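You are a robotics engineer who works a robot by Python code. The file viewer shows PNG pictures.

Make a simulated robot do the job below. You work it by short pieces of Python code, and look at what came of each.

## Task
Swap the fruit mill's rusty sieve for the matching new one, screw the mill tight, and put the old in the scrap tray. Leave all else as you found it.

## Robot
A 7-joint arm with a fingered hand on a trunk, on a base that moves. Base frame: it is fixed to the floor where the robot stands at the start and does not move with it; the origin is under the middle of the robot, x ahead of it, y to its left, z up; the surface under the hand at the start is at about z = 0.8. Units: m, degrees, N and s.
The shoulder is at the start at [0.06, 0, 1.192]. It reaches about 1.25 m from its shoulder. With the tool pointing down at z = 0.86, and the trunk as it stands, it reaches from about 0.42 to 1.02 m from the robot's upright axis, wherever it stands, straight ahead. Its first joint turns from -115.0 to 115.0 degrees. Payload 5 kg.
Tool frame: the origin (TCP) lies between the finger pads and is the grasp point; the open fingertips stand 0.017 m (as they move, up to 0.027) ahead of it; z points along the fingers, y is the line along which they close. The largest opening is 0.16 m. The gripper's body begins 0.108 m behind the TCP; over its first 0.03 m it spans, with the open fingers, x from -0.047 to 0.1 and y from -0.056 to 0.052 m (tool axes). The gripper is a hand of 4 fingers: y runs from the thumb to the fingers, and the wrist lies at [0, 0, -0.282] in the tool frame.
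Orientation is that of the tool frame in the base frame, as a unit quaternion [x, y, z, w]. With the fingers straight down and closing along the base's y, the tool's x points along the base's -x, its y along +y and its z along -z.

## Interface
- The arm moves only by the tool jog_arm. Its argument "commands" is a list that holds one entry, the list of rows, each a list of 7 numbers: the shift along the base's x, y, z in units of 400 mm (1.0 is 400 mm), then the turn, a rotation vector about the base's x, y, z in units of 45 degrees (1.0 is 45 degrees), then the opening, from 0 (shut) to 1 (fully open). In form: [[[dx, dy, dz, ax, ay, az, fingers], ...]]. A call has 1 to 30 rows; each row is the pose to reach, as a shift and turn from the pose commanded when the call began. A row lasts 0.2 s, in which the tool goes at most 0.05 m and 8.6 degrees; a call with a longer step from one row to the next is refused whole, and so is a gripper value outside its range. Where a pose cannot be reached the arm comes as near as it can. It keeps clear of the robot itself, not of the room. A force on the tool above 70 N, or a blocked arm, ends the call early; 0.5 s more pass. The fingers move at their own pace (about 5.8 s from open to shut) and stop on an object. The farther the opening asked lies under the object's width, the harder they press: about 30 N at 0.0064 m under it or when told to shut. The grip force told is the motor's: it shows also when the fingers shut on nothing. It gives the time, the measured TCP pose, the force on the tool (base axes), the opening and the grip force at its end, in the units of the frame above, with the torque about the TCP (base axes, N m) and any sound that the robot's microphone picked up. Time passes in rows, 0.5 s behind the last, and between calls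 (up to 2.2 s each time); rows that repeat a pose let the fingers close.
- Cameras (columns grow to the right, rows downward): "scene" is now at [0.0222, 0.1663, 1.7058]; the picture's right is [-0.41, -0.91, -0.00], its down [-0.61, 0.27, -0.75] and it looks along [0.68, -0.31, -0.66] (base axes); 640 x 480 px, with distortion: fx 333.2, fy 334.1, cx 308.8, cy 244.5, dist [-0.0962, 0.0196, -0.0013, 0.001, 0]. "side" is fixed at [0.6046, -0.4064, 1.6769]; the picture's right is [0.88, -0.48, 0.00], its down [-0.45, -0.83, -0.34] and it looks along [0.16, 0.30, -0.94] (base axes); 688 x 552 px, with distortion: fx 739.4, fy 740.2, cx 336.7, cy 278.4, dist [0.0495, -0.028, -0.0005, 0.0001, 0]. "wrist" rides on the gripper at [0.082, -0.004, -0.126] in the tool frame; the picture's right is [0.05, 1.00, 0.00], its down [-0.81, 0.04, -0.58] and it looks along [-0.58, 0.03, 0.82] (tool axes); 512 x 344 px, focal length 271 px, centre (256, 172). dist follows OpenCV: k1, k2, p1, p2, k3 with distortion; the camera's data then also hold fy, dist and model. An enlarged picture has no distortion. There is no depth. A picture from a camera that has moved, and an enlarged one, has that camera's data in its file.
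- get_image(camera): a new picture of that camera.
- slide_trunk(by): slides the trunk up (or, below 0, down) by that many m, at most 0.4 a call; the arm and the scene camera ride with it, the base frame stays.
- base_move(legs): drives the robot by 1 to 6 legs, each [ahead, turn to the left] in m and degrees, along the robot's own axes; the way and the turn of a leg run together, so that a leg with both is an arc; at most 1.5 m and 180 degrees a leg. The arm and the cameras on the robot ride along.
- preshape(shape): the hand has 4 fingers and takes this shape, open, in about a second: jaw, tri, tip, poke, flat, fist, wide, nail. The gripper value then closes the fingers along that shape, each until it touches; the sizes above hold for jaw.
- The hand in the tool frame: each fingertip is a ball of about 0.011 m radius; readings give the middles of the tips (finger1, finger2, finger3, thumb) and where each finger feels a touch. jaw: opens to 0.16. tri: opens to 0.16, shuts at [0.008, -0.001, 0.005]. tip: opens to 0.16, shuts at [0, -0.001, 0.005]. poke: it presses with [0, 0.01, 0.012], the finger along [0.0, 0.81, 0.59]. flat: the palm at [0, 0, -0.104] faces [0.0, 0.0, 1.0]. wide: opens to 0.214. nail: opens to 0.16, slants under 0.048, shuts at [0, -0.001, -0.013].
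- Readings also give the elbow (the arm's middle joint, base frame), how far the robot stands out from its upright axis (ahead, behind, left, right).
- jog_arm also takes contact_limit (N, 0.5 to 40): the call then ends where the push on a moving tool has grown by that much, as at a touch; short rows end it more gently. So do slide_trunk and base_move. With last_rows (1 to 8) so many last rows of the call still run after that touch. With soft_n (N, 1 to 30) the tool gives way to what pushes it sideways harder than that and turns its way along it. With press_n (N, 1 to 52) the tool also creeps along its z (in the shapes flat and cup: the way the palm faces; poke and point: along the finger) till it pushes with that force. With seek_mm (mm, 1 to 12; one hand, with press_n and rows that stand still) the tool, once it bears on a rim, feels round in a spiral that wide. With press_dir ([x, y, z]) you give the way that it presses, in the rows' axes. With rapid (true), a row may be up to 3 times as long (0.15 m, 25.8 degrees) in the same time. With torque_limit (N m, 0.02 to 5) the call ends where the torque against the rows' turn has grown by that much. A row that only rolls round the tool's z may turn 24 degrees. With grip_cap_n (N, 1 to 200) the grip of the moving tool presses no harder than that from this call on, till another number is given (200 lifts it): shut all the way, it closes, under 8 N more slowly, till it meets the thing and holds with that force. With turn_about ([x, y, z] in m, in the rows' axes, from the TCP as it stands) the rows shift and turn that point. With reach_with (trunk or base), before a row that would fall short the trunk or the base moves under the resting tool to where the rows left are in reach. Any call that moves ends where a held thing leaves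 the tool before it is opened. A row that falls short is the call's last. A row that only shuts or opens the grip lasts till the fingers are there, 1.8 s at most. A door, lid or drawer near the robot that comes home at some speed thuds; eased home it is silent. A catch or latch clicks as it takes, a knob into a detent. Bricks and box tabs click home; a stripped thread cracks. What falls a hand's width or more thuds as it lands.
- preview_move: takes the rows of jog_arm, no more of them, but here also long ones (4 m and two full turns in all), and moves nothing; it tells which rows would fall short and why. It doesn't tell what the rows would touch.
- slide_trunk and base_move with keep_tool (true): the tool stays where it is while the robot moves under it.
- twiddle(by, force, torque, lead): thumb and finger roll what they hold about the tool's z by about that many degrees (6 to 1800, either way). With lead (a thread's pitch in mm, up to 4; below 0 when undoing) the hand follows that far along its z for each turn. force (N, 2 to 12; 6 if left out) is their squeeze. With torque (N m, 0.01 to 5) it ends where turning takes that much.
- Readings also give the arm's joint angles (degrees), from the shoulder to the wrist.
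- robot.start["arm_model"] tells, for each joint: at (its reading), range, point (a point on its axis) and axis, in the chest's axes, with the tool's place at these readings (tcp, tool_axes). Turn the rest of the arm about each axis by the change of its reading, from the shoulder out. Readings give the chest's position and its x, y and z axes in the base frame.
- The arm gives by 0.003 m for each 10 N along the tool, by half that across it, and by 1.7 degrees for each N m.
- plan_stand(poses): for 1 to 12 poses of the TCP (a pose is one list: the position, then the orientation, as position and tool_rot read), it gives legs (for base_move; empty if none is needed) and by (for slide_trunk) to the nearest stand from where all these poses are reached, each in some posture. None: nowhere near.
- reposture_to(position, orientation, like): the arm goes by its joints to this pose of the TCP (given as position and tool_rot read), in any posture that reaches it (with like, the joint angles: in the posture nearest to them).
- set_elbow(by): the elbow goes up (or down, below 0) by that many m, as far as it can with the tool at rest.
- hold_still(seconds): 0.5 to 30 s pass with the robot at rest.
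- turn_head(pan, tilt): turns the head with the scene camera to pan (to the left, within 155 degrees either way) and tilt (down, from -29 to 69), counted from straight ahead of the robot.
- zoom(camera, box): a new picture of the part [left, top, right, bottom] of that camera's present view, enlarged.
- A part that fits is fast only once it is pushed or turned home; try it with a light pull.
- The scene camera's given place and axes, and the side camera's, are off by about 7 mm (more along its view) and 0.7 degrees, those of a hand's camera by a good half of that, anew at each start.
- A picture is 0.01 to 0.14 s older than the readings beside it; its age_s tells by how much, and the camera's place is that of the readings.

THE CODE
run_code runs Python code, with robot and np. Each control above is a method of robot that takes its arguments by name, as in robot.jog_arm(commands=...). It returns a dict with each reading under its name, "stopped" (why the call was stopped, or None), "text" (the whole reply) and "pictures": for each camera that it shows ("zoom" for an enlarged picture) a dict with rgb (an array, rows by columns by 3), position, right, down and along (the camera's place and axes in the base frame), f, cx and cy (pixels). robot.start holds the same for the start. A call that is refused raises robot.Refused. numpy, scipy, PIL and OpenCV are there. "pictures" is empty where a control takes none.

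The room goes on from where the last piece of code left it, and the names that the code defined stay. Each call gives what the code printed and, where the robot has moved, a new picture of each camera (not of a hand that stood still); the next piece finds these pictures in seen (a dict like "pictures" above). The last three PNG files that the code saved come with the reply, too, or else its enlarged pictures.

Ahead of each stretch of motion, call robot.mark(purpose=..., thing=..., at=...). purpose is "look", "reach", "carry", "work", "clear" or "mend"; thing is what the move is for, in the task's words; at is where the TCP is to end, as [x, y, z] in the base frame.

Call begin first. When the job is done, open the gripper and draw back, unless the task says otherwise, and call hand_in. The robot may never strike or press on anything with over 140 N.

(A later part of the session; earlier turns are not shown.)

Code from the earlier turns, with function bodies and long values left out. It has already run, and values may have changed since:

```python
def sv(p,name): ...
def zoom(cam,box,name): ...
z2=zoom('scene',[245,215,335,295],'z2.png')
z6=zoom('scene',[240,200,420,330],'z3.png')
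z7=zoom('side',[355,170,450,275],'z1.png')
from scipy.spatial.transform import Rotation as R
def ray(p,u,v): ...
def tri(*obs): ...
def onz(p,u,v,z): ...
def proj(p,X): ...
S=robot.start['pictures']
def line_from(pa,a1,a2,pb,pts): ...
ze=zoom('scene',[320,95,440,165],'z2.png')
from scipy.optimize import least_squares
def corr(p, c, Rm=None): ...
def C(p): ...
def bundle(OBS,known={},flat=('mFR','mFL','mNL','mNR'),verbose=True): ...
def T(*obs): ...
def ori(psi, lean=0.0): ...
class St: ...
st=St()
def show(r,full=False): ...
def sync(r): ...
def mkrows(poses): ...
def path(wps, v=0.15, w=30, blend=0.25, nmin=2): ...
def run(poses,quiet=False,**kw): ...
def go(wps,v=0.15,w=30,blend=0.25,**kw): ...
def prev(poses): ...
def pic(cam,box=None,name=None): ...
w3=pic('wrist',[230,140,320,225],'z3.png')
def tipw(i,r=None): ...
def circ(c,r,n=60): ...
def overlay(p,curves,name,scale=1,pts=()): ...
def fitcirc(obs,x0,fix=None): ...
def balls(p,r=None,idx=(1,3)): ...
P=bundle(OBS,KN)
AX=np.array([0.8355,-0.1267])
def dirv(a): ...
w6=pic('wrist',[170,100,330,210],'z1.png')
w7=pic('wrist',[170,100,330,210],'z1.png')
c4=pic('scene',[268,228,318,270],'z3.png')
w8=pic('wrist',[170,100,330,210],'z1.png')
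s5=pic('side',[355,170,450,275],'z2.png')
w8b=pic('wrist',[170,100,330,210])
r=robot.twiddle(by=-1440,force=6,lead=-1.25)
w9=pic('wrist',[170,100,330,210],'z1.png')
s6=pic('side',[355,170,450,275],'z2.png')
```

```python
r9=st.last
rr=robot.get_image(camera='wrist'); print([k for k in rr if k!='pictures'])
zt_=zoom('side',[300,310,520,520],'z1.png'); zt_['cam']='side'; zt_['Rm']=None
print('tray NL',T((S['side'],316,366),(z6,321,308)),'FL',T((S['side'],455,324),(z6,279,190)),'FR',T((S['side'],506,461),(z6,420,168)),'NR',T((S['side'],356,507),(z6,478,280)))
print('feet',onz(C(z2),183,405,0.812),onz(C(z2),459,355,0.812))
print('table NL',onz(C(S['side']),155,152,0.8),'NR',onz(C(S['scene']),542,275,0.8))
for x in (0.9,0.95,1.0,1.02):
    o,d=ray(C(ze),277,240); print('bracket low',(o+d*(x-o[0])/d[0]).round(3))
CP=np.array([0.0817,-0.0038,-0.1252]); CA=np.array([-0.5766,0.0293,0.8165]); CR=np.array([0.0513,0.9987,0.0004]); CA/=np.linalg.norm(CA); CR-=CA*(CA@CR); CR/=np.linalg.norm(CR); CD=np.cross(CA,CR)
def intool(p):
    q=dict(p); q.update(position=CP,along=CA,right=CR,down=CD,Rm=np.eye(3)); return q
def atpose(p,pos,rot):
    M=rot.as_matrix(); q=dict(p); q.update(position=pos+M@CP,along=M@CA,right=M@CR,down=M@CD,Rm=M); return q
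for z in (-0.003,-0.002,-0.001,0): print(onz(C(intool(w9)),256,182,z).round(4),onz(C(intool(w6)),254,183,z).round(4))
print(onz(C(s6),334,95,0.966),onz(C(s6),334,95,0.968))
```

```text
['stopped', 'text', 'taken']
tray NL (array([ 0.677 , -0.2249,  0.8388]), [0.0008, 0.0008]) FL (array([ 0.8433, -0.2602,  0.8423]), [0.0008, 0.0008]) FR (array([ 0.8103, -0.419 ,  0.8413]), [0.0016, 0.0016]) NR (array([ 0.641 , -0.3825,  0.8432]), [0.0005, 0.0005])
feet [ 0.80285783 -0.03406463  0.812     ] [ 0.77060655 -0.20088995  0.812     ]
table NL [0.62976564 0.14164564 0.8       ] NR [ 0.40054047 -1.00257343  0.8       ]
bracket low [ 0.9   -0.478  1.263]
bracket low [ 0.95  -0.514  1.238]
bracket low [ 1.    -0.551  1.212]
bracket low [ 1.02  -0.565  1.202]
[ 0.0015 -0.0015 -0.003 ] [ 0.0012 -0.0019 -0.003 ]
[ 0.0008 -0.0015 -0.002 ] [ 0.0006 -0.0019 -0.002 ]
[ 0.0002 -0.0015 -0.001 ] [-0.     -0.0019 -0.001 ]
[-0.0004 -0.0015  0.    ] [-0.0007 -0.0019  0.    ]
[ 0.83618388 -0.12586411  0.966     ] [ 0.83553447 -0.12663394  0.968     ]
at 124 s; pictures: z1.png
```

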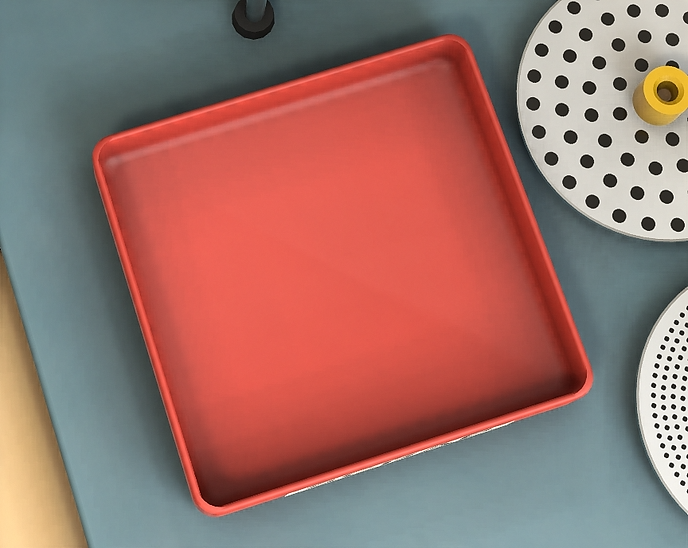

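```python
def seg(a,b,r,n=6): return [(np.array(a)+(np.array(b)-np.array(a))*t,r) for t in np.linspace(0,1,n)]
def hand_spheres(shape,g):
    s=[]
    def finger(x,g):
        yt=g/2+0.011; k=max(yt+0.012,0.056) if g>0.06 else yt+0.03
        return seg([x,yt,0.006],[x,k,-0.04],0.012)+seg([x,k,-0.04],[x,0.045,-0.11],0.014)
    s+=finger(0,g)
    for x in(-.03,.03):
        if shape=='jaw': s+=finger(x,g)
        else: s+=seg([x,0.124,-0.014],[x,0.045,-0.11],0.013,9)+seg([x,0.095,0.005],[x,0.045,-0.11],0.013,9)
    yt=-g/2-0.013; k=min(yt-0.012,-0.06) if g>0.06 else yt-0.035
    s+=seg([0,yt,0.004],[0,k,-0.04],0.014)+seg([0,k,-0.04],[0,-0.04,-0.11],0.017)
    s+=[(np.array([0,0,-0.15]),0.06),(np.array([0.085,-0.004,-0.13]),0.022)]+seg([0,0,-0.2],[0,0,-0.282],0.045,3)
    return s
WN=dirv(169.3)
def clear(poses,shape,knob=True):
    out={}
    def up(k,v,i):
        if k not in out or v<out[k][0]: out[k]=(round(float(v),3),i)
    for i,(p,r_,g) in enumerate(poses):
        sp=[(p+r_.apply(c),rad) for c,rad in hand_spheres(shape,max(g,0.022))]
        w=p+r_.apply([0,0,-0.282]); sh=np.array([0.06,0,1.192]); d=w-sh; L=np.linalg.norm(d); d/=L
        a=(0.5**2-0.463**2+L*L)/(2*L); upv=np.array([0,0,1.])-d*d[2]; upv/=np.linalg.norm(upv); el=sh+a*d+np.sqrt(max(0.25-a*a,0))*upv
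        j6=np.cross(el-w,r_.apply([0,0,1])); j6/=np.linalg.norm(j6)
        sp+=seg(w,w+(el-w)*0.6,0.045,12)+seg(w-j6*0.035,w+j6*0.035,0.042,3)
        for c,rad in sp:
            dx=(c-[0.816,-0.348,0])@WN; dz=1.314-c[2]
            up('shelf',np.hypot(max(dx,0),max(dz,0))-rad,i)
            up('wall',(c-[1.035,-0.317,0])@WN-rad,i)
            rr_=np.hypot(*(c[:2]-AX))
            up('bowl',min(np.hypot(rr_-a_,c[2]-b_) for a_,b_ in zip(np.linspace(.065,.1,12),np.linspace(.865,.92,12)))-rad,i)
            if knob: up('knob',np.hypot(max(np.hypot(*(c[:2]-[0.822,-0.1945]))-0.0135,0),max(c[2]-0.9625,0.925-c[2],0))-rad,i)
            q=c-[0.743,-0.3217,0]; m=max(abs(q@dirv(-12.3))-0.085,abs(q@dirv(77.7))-0.083)
            up('tray',np.hypot(m,max(c[2]-0.842,0))-rad-0.002,i)
            up('mat',c[2]-0.81-rad,i)
    return out
YEL=P['yellow'].copy(); GRN=P['green'].copy()
NUT_T=np.array([0.0005,-0.0013,0.0105])
pn=YEL-ori(65).apply(NUT_T)
st.g=0
wps=[(st.p+[0,0,0.011],st.r,0),([0.79,-0.14,0.995],ori(155),0),([0.785,-0.25,0.985],ori(115),0),([0.85,-0.325,0.93],ori(75),0),(pn+[0,0,0.03],ori(65),0),(pn+[0,0,0.01],ori(65),0)]
ps=path(wps,v=0.11,w=36); print(len(ps),clear(ps,'tip'),clear(ps[4:],'tip'),clear([(pn,ori(65),0.045)],'tip'))
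prev(ps)
```

```text
21 {'shelf': (0.014, 1), 'wall': (0.048, 19), 'bowl': (-0.009, 15), 'knob': (-0.013, 11), 'tray': (0.056, 17), 'mat': (0.036, 20)} {'shelf': (0.022, 6), 'wall': (0.048, 15), 'bowl': (-0.009, 11), 'knob': (-0.013, 7), 'tray': (0.056, 13), 'mat': (0.036, 16)} {'shelf': (0.084, 0), 'wall': (0.048, 0), 'bowl': (0.024, 0), 'knob': (0.066, 0), 'tray': (0.056, 0), 'mat': (0.026, 0)}
every row is in reach
fingertips at the last pose, as now bent (base frame): [[0.923, -0.227, 0.861], [0.919, -0.305, 0.859], [0.977, -0.252, 0.86], [0.9, -0.347, 0.861]]
at 124 s; pictures: scene, wrist, side
```

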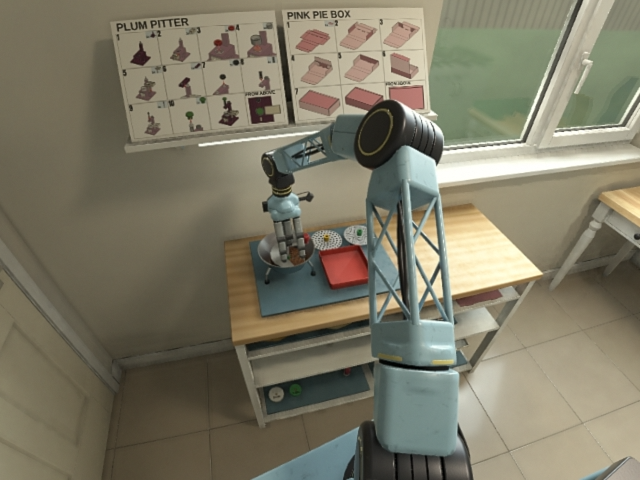

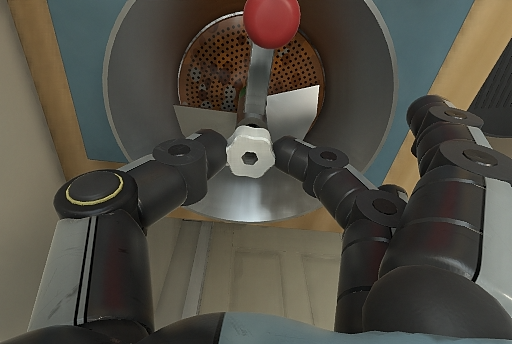

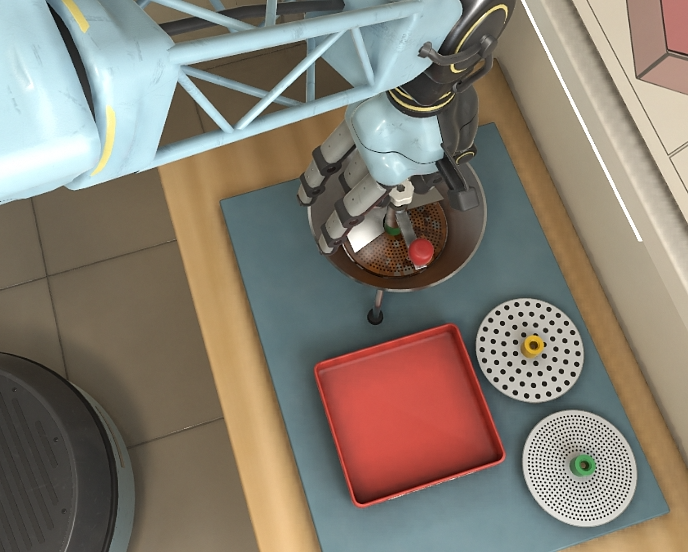

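```python
PSN=48
pn=YEL-ori(PSN).apply(NUT_T)
wps=[(st.p+[0,0,0.010],st.r,0),([0.785,-0.14,0.995],ori(160),0),([0.765,-0.26,0.995],ori(122),0),([0.805,-0.335,0.96],ori(85),0),(pn+[-0.01,-0.003,0.035],ori(PSN+3),0),(pn+[0,0,0.008],ori(PSN),0)]
ps=path(wps,v=0.11,w=36); print(len(ps),clear(ps,'tip'),clear(ps[4:],'tip'),clear([(pn,ori(PSN),0.045)],'tip'),sep='\n')
```

```text
23
{'shelf': (0.015, 1), 'wall': (0.018, 22), 'bowl': (-0.002, 16), 'knob': (-0.013, 15), 'tray': (0.053, 22), 'mat': (0.034, 22)}
{'shelf': (0.022, 7), 'wall': (0.018, 18), 'bowl': (-0.002, 12), 'knob': (-0.013, 11), 'tray': (0.053, 18), 'mat': (0.034, 18)}
{'shelf': (0.084, 0), 'wall': (0.018, 0), 'bowl': (0.047, 0), 'knob': (0.048, 0), 'tray': (0.045, 0), 'mat': (0.026, 0)}
at 124 s; pictures: none, as the robot has not moved
```

```python
PSN=55
pn=YEL-ori(PSN).apply(NUT_T)
wps=[(st.p+[0,0,0.010],st.r,0.02),([0.785,-0.14,0.995],ori(160),0.02),([0.755,-0.31,0.99],ori(108),0.02),([0.82,-0.375,0.94],ori(72),0.02),(pn+[-0.008,-0.01,0.03],ori(PSN),0.02),(pn+[0,0,0.008],ori(PSN),0.02)]
ps=path(wps,v=0.12,w=36); print(len(ps),clear(ps,'tip'),clear(ps[4:],'tip'),clear([(pn,ori(PSN),0.045)],'tip'),sep='\n')
pn2=YEL-ori(163).apply(NUT_T)
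wps2=[(st.p+[0,0,0.010],st.r,0.02),([0.785,-0.14,0.995],ori(170),0.02),([0.775,-0.25,0.99],ori(166),0.02),([0.85,-0.315,0.93],ori(163),0.02),(pn2+[-0.005,0,0.03],ori(163),0.02),(pn2+[0,0,0.008],ori(163),0.02)]
ps2=path(wps2,v=0.12,w=36); print(len(ps2),clear(ps2,'tip'),clear(ps2[4:],'tip'),clear([(pn2,ori(163),0.045)],'tip'),sep='\n')
```

```text
24
{'shelf': (0.015, 1), 'wall': (0.029, 23), 'bowl': (0.005, 18), 'knob': (0.009, 13), 'tray': (0.055, 19), 'mat': (0.034, 23)}
{'shelf': (0.025, 8), 'wall': (0.029, 19), 'bowl': (0.005, 14), 'knob': (0.009, 9), 'tray': (0.055, 15), 'mat': (0.034, 19)}
{'shelf': (0.084, 0), 'wall': (0.029, 0), 'bowl': (0.037, 0), 'knob': (0.054, 0), 'tray': (0.049, 0), 'mat': (0.026, 0)}
19
{'shelf': (0.015, 1), 'wall': (0.047, 18), 'bowl': (0.028, 16), 'knob': (0.013, 5), 'tray': (0.005, 18), 'mat': (0.034, 18)}
{'shelf': (0.023, 5), 'wall': (0.047, 14), 'bowl': (0.028, 12), 'knob': (0.013, 1), 'tray': (0.005, 14), 'mat': (0.034, 14)}
{'shelf': (0.083, 0), 'wall': (0.036, 0), 'bowl': (0.032, 0), 'knob': (0.052, 0), 'tray': (0.0, 0), 'mat': (0.026, 0)}
at 124 s; pictures: none, as the robot has not moved
```

```python
wps=[(st.p+[0,0,0.010],st.r,0.02),([0.785,-0.14,0.995],ori(160),0.02),([0.752,-0.31,0.993],ori(108),0.02),([0.825,-0.38,0.942],ori(70),0.02),(pn+[-0.002,-0.012,0.028],ori(PSN),0.02),(pn+[0,0,0.007],ori(PSN),0.02)]
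ps=path(wps,v=0.12,w=36); c=clear(ps,'tip'); print(c); assert min(v[0] for v in c.values())>0.009
robot.mark(purpose='carry',thing="the mill's nut",at=[float(x) for x in pn])
r=run(ps,grip_cap_n=7)
w10=pic('wrist',[170,80,330,190],'z1.png'); s7=pic('side',[470,290,600,410],'z2.png'); c7=pic('scene',[300,210,360,260],'z3.png')
```

```text
{'shelf': (0.015, 1), 'wall': (0.029, 22), 'bowl': (0.012, 18), 'knob': (0.011, 13), 'tray': (0.056, 23), 'mat': (0.033, 23)}
t: 129.4
position: [0.9094, -0.3253, 0.8618]
tool_rot: [0.3, 0.954, 0.0, 0.0]
contact_force: [-0.7, -1.0, 2.4]
torque: [0.0, -0.02, 0.02]
grip_width: 0.0239
grasp_force: 6.9
shape: tip
fingertips: [[0.0291, 0.0952, 0.0046], [-0.0008, 0.0213, 0.0058], [-0.0304, 0.0947, 0.005], [-0.0003, -0.0234, 0.0034]]
touch: [-, [0.0004, 0.0145, 0.0063], -, [-0.0015, -0.0131, 0.0043]]
joint angles: [25.1, 70.3, 10.6, 48.2, -11.2, 62.2, -71.3]
elbow: [0.5018, -0.1985, 1.3225]
joints allow a turn about the tool's z of: [260.0, -110.0]
trunk travel left (down, up): [-0.547, 0.443]
robot x, y, heading: [-0.0004, 0.0011, -0.2]
stands out: [1.005, 0.31, 0.35, 0.399]
chest position: [-0.0002, -0.0001, 1.1914]
chest axes: [[1.0, -0.0001, 0.0], [0.0001, 1.0, 0.0], [0.0, 0.0, 1.0]]
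head pan, tilt: [-24.1, 41.6]
at 129 s; pictures: scene, wrist, side, z1.png, z2.png, z3.png
```

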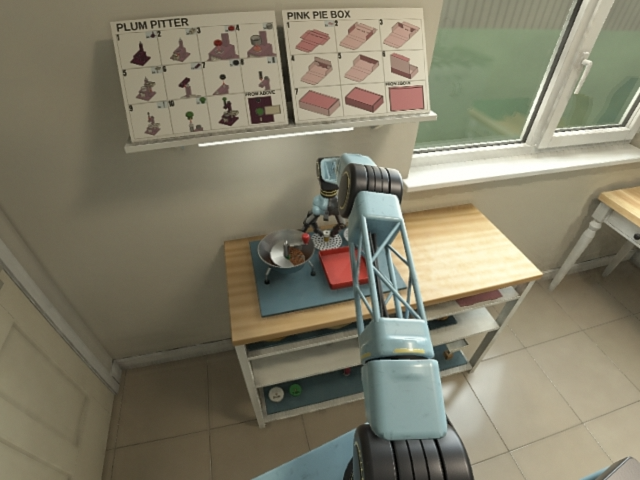

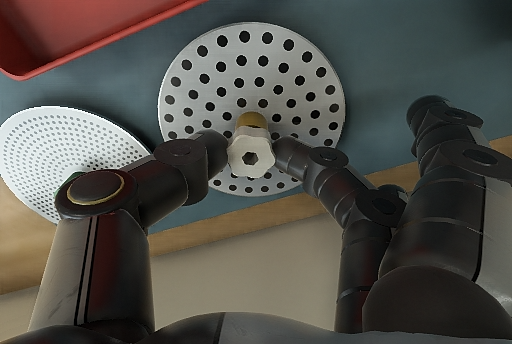

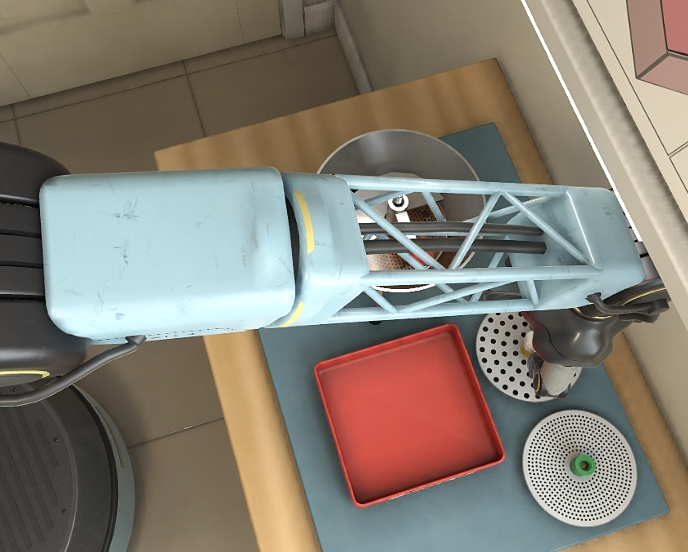

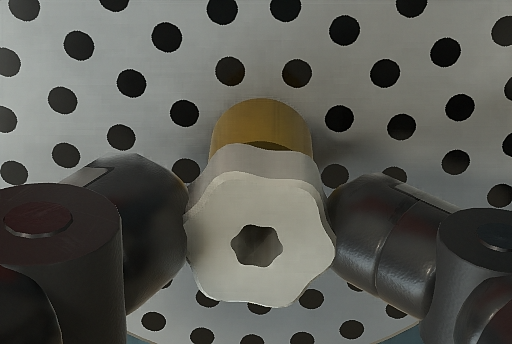

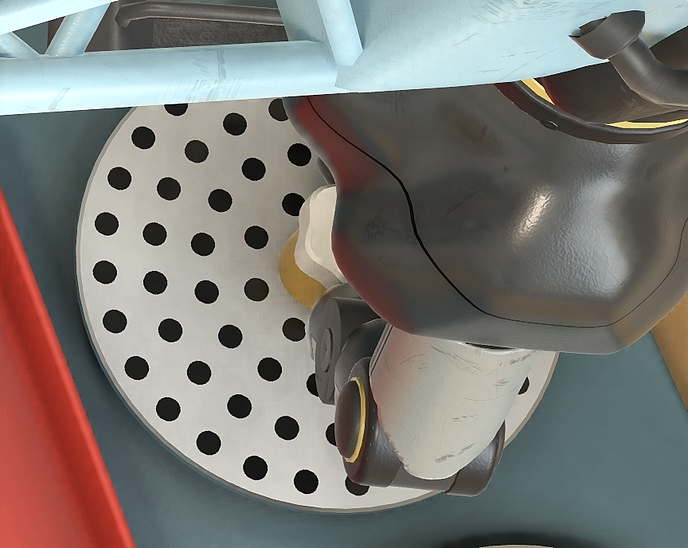

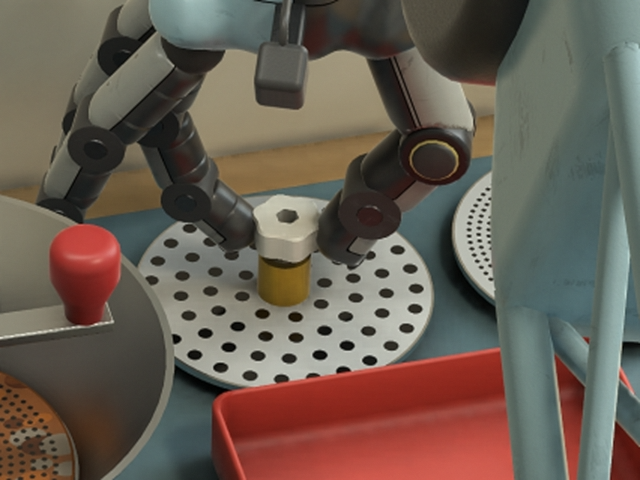

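```python
r10=st.last; w10f=pic('wrist')
w10p=atpose(w10,st.p+[0,0,0.0005],st.r); w10fp=atpose(w10f,st.p+[0,0,0.0005],st.r)
print(st.p,T((c7,287.5,215.5),(w10p,257,245)),YEL)
cv=[circ(YEL,0.011),circ(YEL-[0,0,0.022],0.011),circ(YEL-[0,0,0.022],0.063,120)]
overlay(w10p,cv,'z1.png',2); overlay(w10fp,cv,'z2.png',2); overlay(c7,cv,'z3.png',2)
```

```text
[ 0.91058859 -0.32532876  0.86076567] (array([ 0.9098, -0.326 ,  0.8625]), [0.0004, 0.0004]) [ 0.90943336 -0.32610687  0.84326567]
at 129 s; pictures: z1.png, z2.png, z3.png
```

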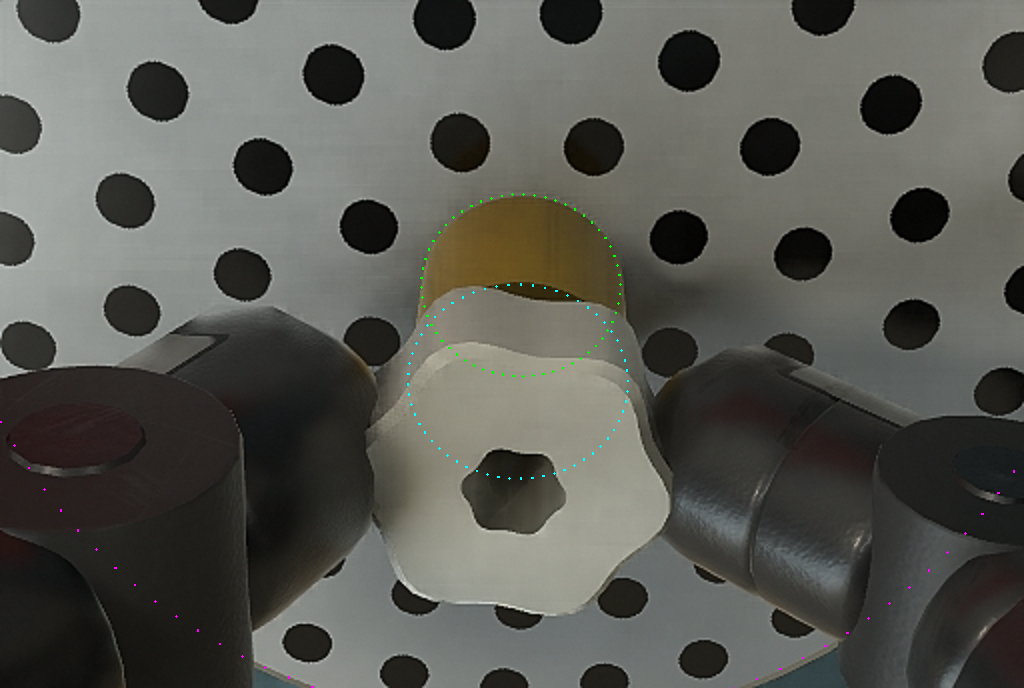

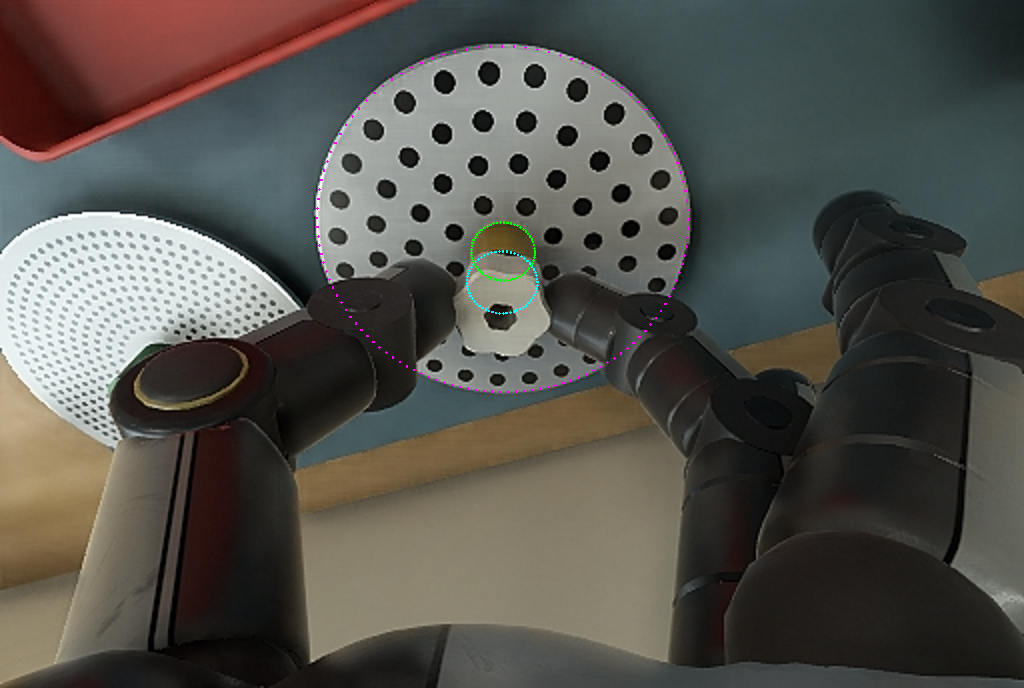

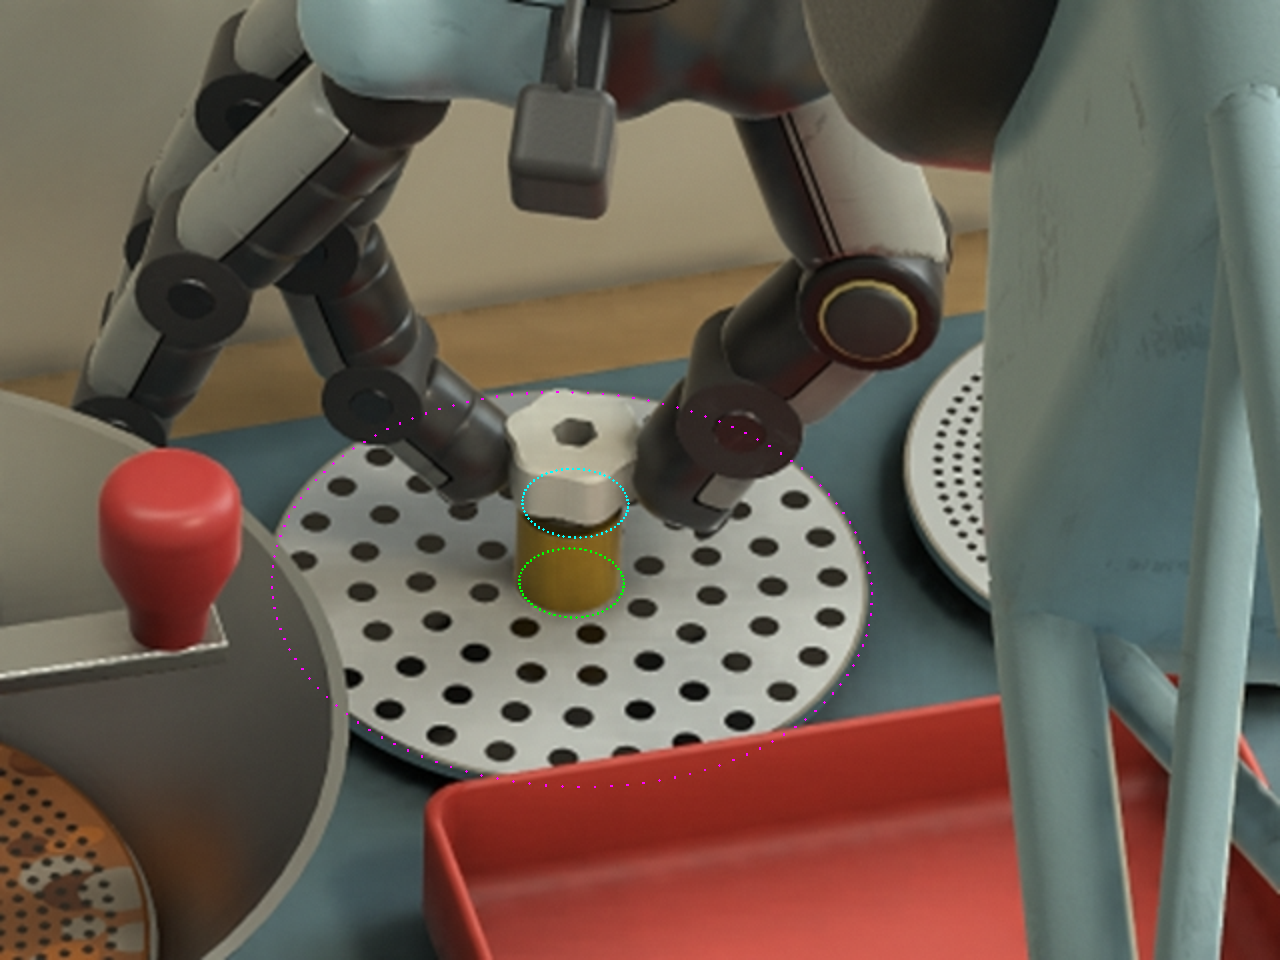

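```python
r=go([(pn+[0,0,-0.0008],ori(PSN),0.02)],v=0.015,contact_limit=2,quiet=True); show(r); print(r['text'][-200:])
PN=st.p.copy()
robot.mark(purpose='clear',thing="the mill's nut",at=[0.79,-0.35,0.97])
r=run([(st.p,ori(PSN),0.045)],quiet=True); show(r)
w11=pic('wrist',[170,100,330,210],'z1.png')
ps=path([(pn+[0,-0.004,0.03],ori(PSN),0.05),([0.835,-0.375,0.93],ori(46),0.07),([0.765,-0.35,0.985],ori(38),0.09)],v=0.12); c=clear(ps,'tip'); print(c); assert min(v[0] for v in c.values())>0.008
r=run(ps,quiet=True); show(r)
s8=pic('side',[355,170,450,275],'z2.png'); c8=pic('scene',[268,228,318,270],'z3.png')
```

```text
{'t': 130.6, 'position': [0.9095, -0.3253, 0.8619], 'tool_rot': [0.3, 0.954, 0.0, 0.0], 'contact_force': [0.2, -0.6, 0.5], 'torque': [0.03, -0.03, -0.02], 'grip_width': 0.0243, 'grasp_force': 6.5, 'fingertips': [[0.0291, 0.0952, 0.0046], [-0.0008, 0.0213, 0.0058], [-0.0304, 0.0947, 0.005], [-0.0003, -0.0234, 0.0034]], 'joint angles': [25.1, 70.3, 10.6, 48.2, -11.2, 62.2, -71.3], 'elbow': [0.5003, -0.2012, 1.3207], 'stopped': "stopped in row 3: the force on the tool changed by as much as was asked; the commanded pose now lies on the row's line, as far along as the tool got"}
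.0], [0.0, 0.0, 1.0]]
head pan, tilt: [-24.1, 41.6]
stopped in row 3: the force on the tool changed by as much as was asked; the commanded pose now lies on the row's line, as far along as the tool got
{'t': 131.3, 'position': [0.9098, -0.3237, 0.8621], 'tool_rot': [0.3, 0.954, 0.0, 0.0], 'contact_force': [-1.2, -1.3, -0.1], 'torque': [0.0, -0.04, -0.01], 'grip_width': 0.0267, 'grasp_force': 0.0, 'fingertips': [[0.0291, 0.0952, 0.0046], [-0.0004, 0.0233, 0.0058], [-0.0304, 0.0947, 0.005], [0.0001, -0.0253, 0.0039]], 'joint angles': [25.1, 70.3, 10.6, 48.2, -11.2, 62.2, -71.3], 'elbow': [0.4993, -0.1997, 1.3207], 'stopped': None}
{'shelf': (0.02, 11), 'wall': (0.03, 1), 'bowl': (0.032, 3), 'knob': (0.046, 11), 'tray': (0.051, 3), 'mat': (0.038, 0)}
{'t': 134.3, 'position': [0.7659, -0.3526, 0.985], 'tool_rot': [0.44, 0.898, 0.001, 0.002], 'contact_force': [-0.2, 1.0, 0.1], 'torque': [0.01, 0.01, -0.02], 'grip_width': 0.088, 'grasp_force': 0.0, 'fingertips': [[0.0301, 0.1254, -0.0144], [0.0003, 0.0549, 0.0062], [-0.0302, 0.1243, -0.016], [-0.0002, -0.0564, 0.0043]], 'joint angles': [31.3, 46.6, 7.8, 80.0, -6.9, 53.6, -59.7], 'elbow': [0.3996, -0.1965, 1.5036], 'stopped': None}
at 134 s; pictures: scene, wrist, side, z1.png, z2.png, z3.png
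```

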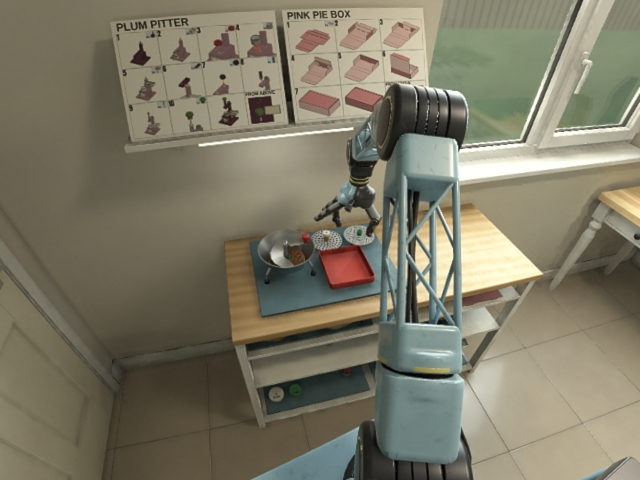

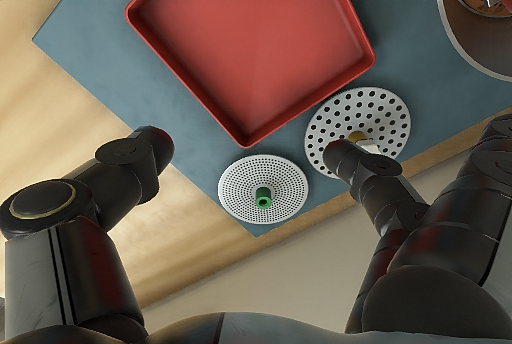

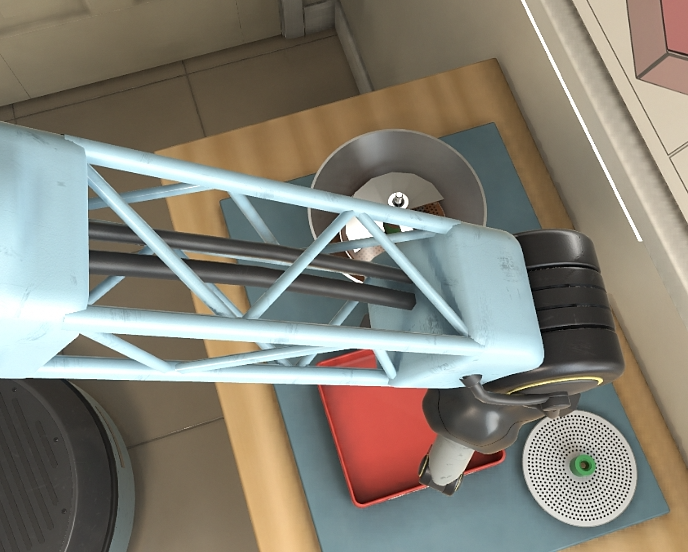

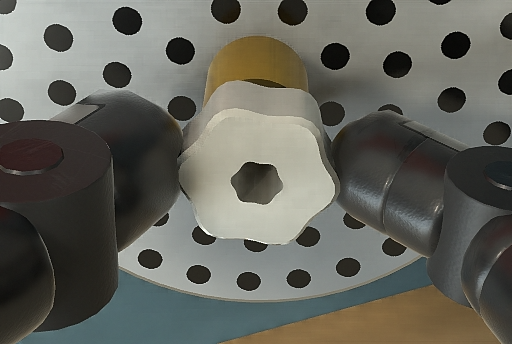

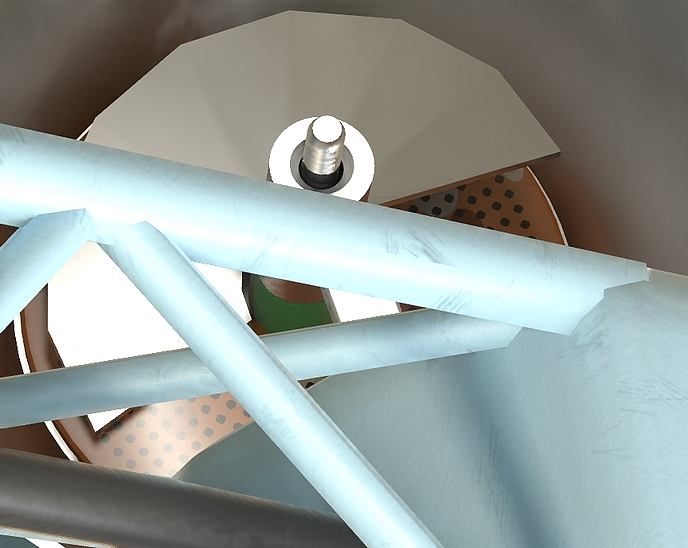

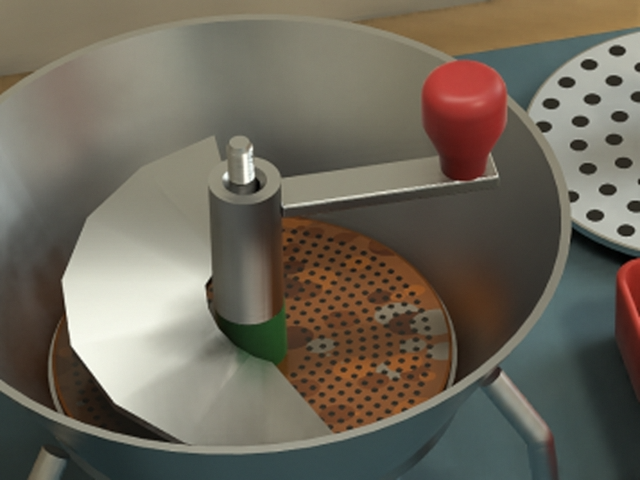

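```python
c9=pic('scene',[305,218,350,256],'z1.png'); w12=pic('wrist',[300,90,430,180],'z2.png'); w13=pic('wrist',[110,0,320,240],'z3.png')
print(proj(C(c9),YEL+[0,0,0.012]))
print('tube top',T((s8,321,165),(c8,245,180)),'stud top',T((s8,327,128),(c8,240,142)))
```

```text
[309.84471115 200.21309763]
tube top (array([ 0.8347, -0.1277,  0.9374]), [0.0001, 0.0001]) stud top (array([ 0.8352, -0.1268,  0.9528]), [0.0003, 0.0003])
at 134 s; pictures: z1.png, z2.png, z3.png
```

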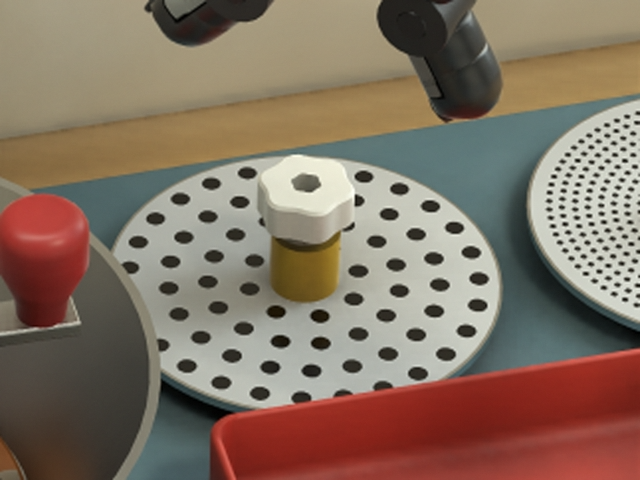

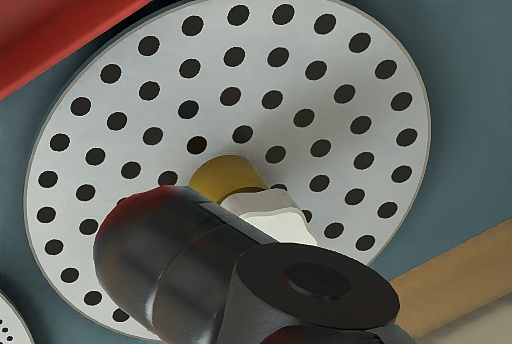

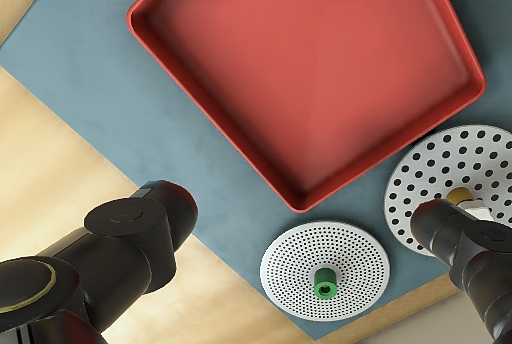

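```python
STUD=np.array([0.8353,-0.1268,0.953])
CK0=np.array([0.8350,-0.1274,0.887])   # crank frame origin: tube bottom centre
ARM=-101.0
def crank_pts():
    pts=[]
    for z in np.linspace(0.008,0.042,6): pts.append((np.array([0,0,z]),0.011))
    for a in range(0,360,45): pts.append((dirv(a)*0.009+[0,0,0.0485],0.002))
    for rr_ in np.linspace(0.012,0.076,14):
        for s in(-.005,0,.005): pts.append((dirv(ARM)*rr_+dirv(ARM+90)*s+[0,0,0.0405],0.002))
    for z in (0.052,0.064): pts.append((dirv(ARM)*0.069+[0,0,z],0.0135))
    for t in np.linspace(0,1,22):
        for rr_ in np.linspace(0.013,0.058,7): pts.append((dirv(189-201*t)*rr_+[0,0,-0.019+0.038*t],0.0012))
    return pts
CKP=np.array([p for p,_ in crank_pts()]); CKR=np.array([r_ for _,r_ in crank_pts()])
def clear_crank(poses,shape,o=CK0,Rc=R.identity(),stud=True):
    pts=o+Rc.apply(CKP); rad=CKR
    if stud: pts=np.r_[pts,[STUD-[0,0,0.003],STUD-[0,0,0.01]]]; rad=np.r_[rad,0.004,0.004]
    out=[]
    for p,r_,g in poses:
        out.append(round(float(min((np.linalg.norm(pts-(p+r_.apply(c)),axis=1)-rad).min()-a for c,a in hand_spheres(shape,g))),3))
    return out
PINCH=np.array([0,-0.001,0.005])
RC=ori(7,25); gc=np.r_[CK0[:2],0.927]-RC.apply(PINCH)
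zc_=RC.apply([0,0,1])
g_save=st.g; st.g=0.16
wps=[([0.755,-0.17,1.005],ori(24,8),0.105),(gc-zc_*0.07+[-0.006,0,0],ori(8,23),0.062),(gc-zc_*0.03,RC,0.048),(gc,RC,0.038)]
psC=path(wps,v=0.11); st.g=g_save
print(len(psC),clear(psC,'jaw'),clear_crank(psC,'jaw'),clear([(gc+[0,0,0.078],RC,0.02)],'jaw',False),clear_crank([(gc,RC,0.022)],'jaw'),sep='\n')
```

```text
19
{'shelf': (0.021, 0), 'wall': (0.156, 0), 'bowl': (0.029, 18), 'knob': (0.011, 4), 'tray': (0.123, 0), 'mat': (0.091, 18)}
[0.052, 0.043, 0.029, 0.017, 0.012, 0.014, 0.016, 0.023, 0.026, 0.032, 0.031, 0.029, 0.032, 0.039, 0.036, 0.024, 0.011, 0.007, 0.005]
{'shelf': (0.013, 0), 'wall': (0.165, 0), 'bowl': (0.085, 0), 'tray': (0.187, 0), 'mat': (0.169, 0)}
[-0.002]
at 134 s; pictures: none, as the robot has not moved
```

```python
RC=ori(8,31); gc=np.r_[CK0[:2],0.927]-RC.apply(PINCH); zc_=RC.apply([0,0,1])
print(clear([(gc+[0,0,0.074],RC,0.02)],'jaw',False),clear_crank([(gc,RC,0.034)],'jaw'))
st.g=0.16
wps=[([0.745,-0.19,1.02],ori(25,9),0.11),(gc-zc_*0.07+[-0.006,0,0],ori(9,29),0.062),(gc-zc_*0.03,RC,0.048),(gc,RC,0.038)]
psC=path(wps,v=0.11); c=clear(psC,'jaw'); cc=clear_crank(psC,'jaw'); print(c,cc); assert min(v[0] for v in c.values())>0.012 and min(cc)>0.003
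robot.mark(purpose='reach',thing="the mill's crank",at=[float(x) for x in gc])
r=robot.preshape(shape='jaw'); st.last=r
r=run(psC)
w14=pic('wrist',[150,70,350,205],'z1.png'); s9=pic('side',[345,150,460,275],'z2.png'); c10=pic('scene',[258,218,318,270],'z3.png')
```

```text
{'shelf': (0.029, 0), 'wall': (0.167, 0), 'bowl': (0.081, 0), 'tray': (0.183, 0), 'mat': (0.163, 0)} [0.003]
{'shelf': (0.021, 0), 'wall': (0.156, 0), 'bowl': (0.024, 19), 'knob': (0.019, 4), 'tray': (0.124, 0), 'mat': (0.089, 19)} [0.052, 0.044, 0.033, 0.024, 0.021, 0.024, 0.028, 0.035, 0.039, 0.041, 0.037, 0.033, 0.032, 0.035, 0.041, 0.036, 0.024, 0.011, 0.006, 0.003]
Traceback (most recent call last):
  File "code29", line 6, in <module>
    psC=path(wps,v=0.11); c=clear(psC,'jaw'); cc=clear_crank(psC,'jaw'); print(c,cc); assert min(v[0] for v in c.values())>0.012 and min(cc)>0.003
                                                                                             ^^^^^^^^^^^^^^^^^^^^^^^^^^^^^^^^^^^^^^^^^^^^^^^^^^^^^
AssertionError
at 134 s; pictures: none, as the robot has not moved
```

```python
gc=np.r_[CK0[:2],0.929]-RC.apply(PINCH)
wps=[([0.745,-0.19,1.02],ori(25,9),0.11),(gc-zc_*0.07+[-0.006,0,0],ori(9,29),0.062),(gc-zc_*0.03,RC,0.046),(gc,RC,0.036)]
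psC=path(wps,v=0.11); c=clear(psC,'jaw'); cc=clear_crank(psC,'jaw'); print(c,cc); assert min(v[0] for v in c.values())>0.012 and min(cc)>0.003
robot.mark(purpose='reach',thing="the mill's crank",at=[float(x) for x in gc])
r=robot.preshape(shape='jaw'); st.last=r
r=run(psC)
w14=pic('wrist',[150,70,350,205],'z1.png'); s9=pic('side',[345,150,460,275],'z2.png'); c10=pic('scene',[258,218,318,270],'z3.png')
```

```text
{'shelf': (0.021, 0), 'wall': (0.156, 0), 'bowl': (0.026, 19), 'knob': (0.019, 4), 'tray': (0.124, 0), 'mat': (0.091, 19)} [0.052, 0.044, 0.033, 0.024, 0.021, 0.024, 0.028, 0.035, 0.039, 0.041, 0.038, 0.034, 0.033, 0.037, 0.042, 0.037, 0.024, 0.01, 0.006, 0.005]
t: 139.7
position: [0.838, -0.1243, 0.9356]
tool_rot: [0.633, 0.727, -0.173, 0.201]
contact_force: [-0.5, 0.7, -0.5]
torque: [0.01, 0.02, -0.02]
grip_width: 0.037
grasp_force: 0.1
shape: jaw
fingertips: [[0.03, 0.0286, 0.0055], [0.0003, 0.03, 0.0064], [-0.0301, 0.0307, 0.0063], [0.0001, -0.0306, 0.0051]]
joint angles: [-14.2, 51.4, -19.6, 87.0, -23.3, 42.3, 11.5]
elbow: [0.4679, 0.0877, 1.4714]
joints allow a turn about the tool's z of: [220.0, -210.0]
trunk travel left (down, up): [-0.547, 0.443]
robot x, y, heading: [-0.0004, 0.0011, -0.2]
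stands out: [0.915, 0.31, 0.35, 0.35]
chest position: [-0.0001, -0.0, 1.1913]
chest axes: [[1.0, 0.0001, -0.0001], [-0.0001, 1.0, -0.0001], [0.0001, 0.0001, 1.0]]
head pan, tilt: [-24.1, 41.6]
at 140 s; pictures: scene, wrist, side, z1.png, z2.png, z3.png
```

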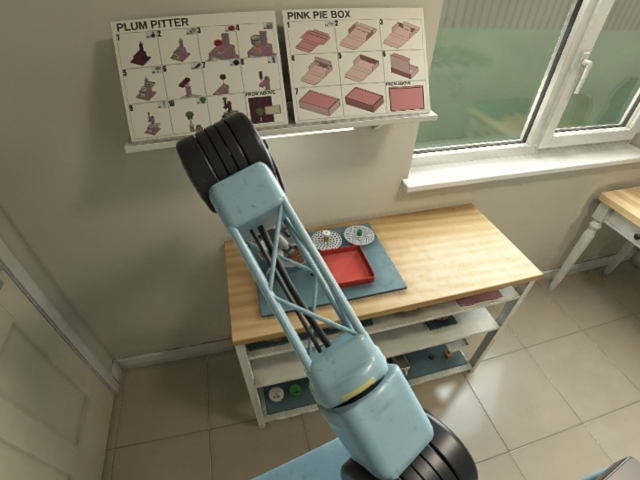

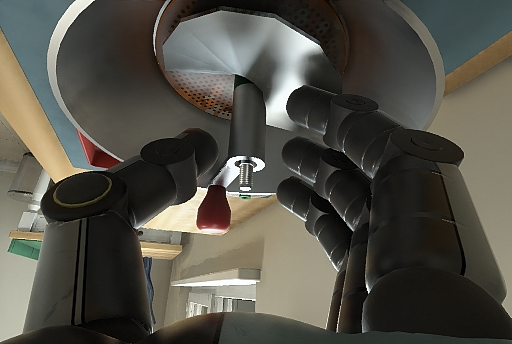

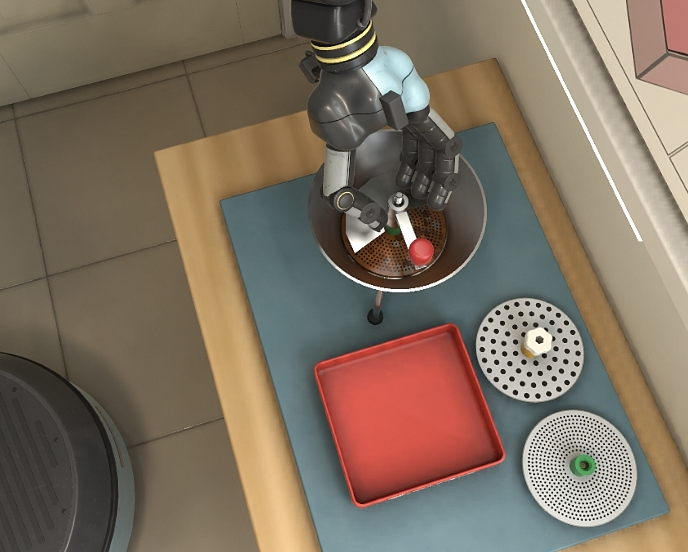

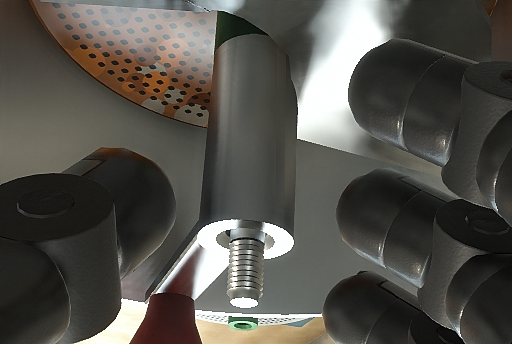

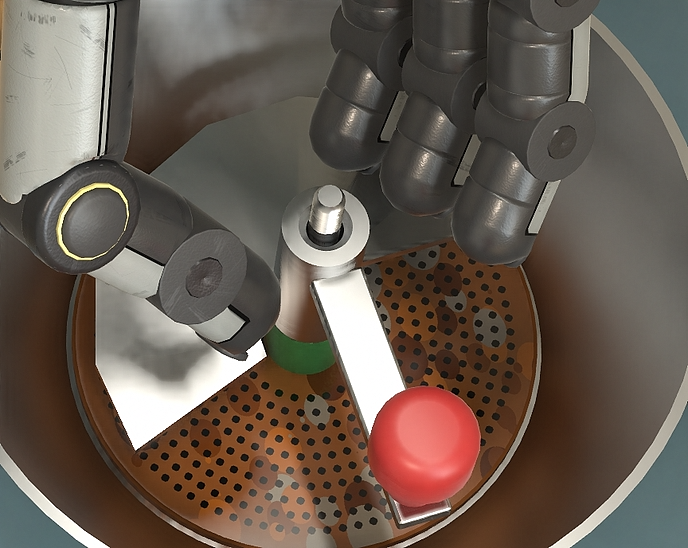

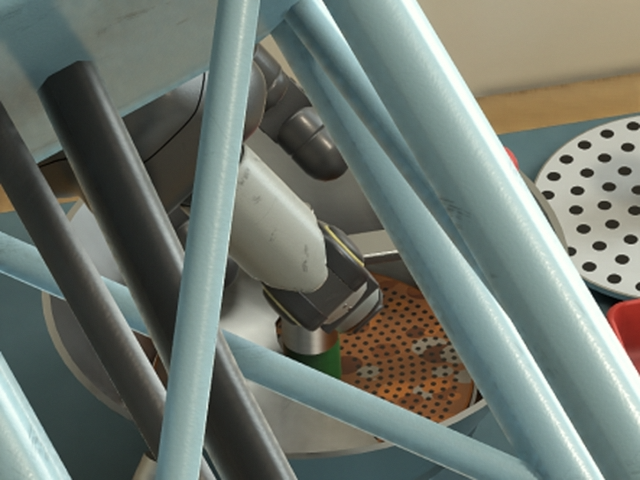

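```python
print(gc,tipw(1),tipw(3))
def campose(p):
    M=np.c_[p['right'],p['down'],p['along']]@np.c_[CR,CD,CA].T; rot=R.from_matrix(M); return p['position']-rot.apply(CP),rot
pp,rr_=campose(w14); print(pp,np.degrees((rr_*RC.inv()).as_rotvec()),np.degrees((R.from_quat(st.last['tool_rot'])*RC.inv()).as_rotvec()))
# hand's place from the stud's tip in the hand camera and the finger balls in the side camera
def res(d):
    q=C(atpose(w14,gc+d,RC)); out=list(proj(q,STUD)-[245,301])
    for i,uv in((0,(349,131)),(1,(420,177)),(2,(491,224))):
        out+=list((proj(C(s9),gc+d+RC.apply([0.03*(1-i),0.0298,0.006]))-uv)/2)
    return out
s=least_squares(res,np.zeros(3),x_scale=1e-3); print(s.x.round(4),s.fun.round(1))
overlay(s9,balls(s9,idx=(0,1,2,3))+[circ(CK0+[0,0,0.0504],0.011),circ(CK0,0.011)],'z1.png',2)
```

```text
[ 0.83563187 -0.1247107   0.93328584] [ 0.86814497 -0.12313331  0.93003494] [ 0.80805644 -0.13103095  0.93107703]
[ 0.8368372  -0.12374392  0.93374533] [ 0.20255948 -0.13385886  0.00027934] [ 0.25682255 -0.13325769 -0.04582159]
[ 0.0017 -0.0003  0.0012] [ 4.1  1.8  3.6 -1.6  2.3 -2.2  2.8 -2.1]
at 140 s; pictures: z1.png
```

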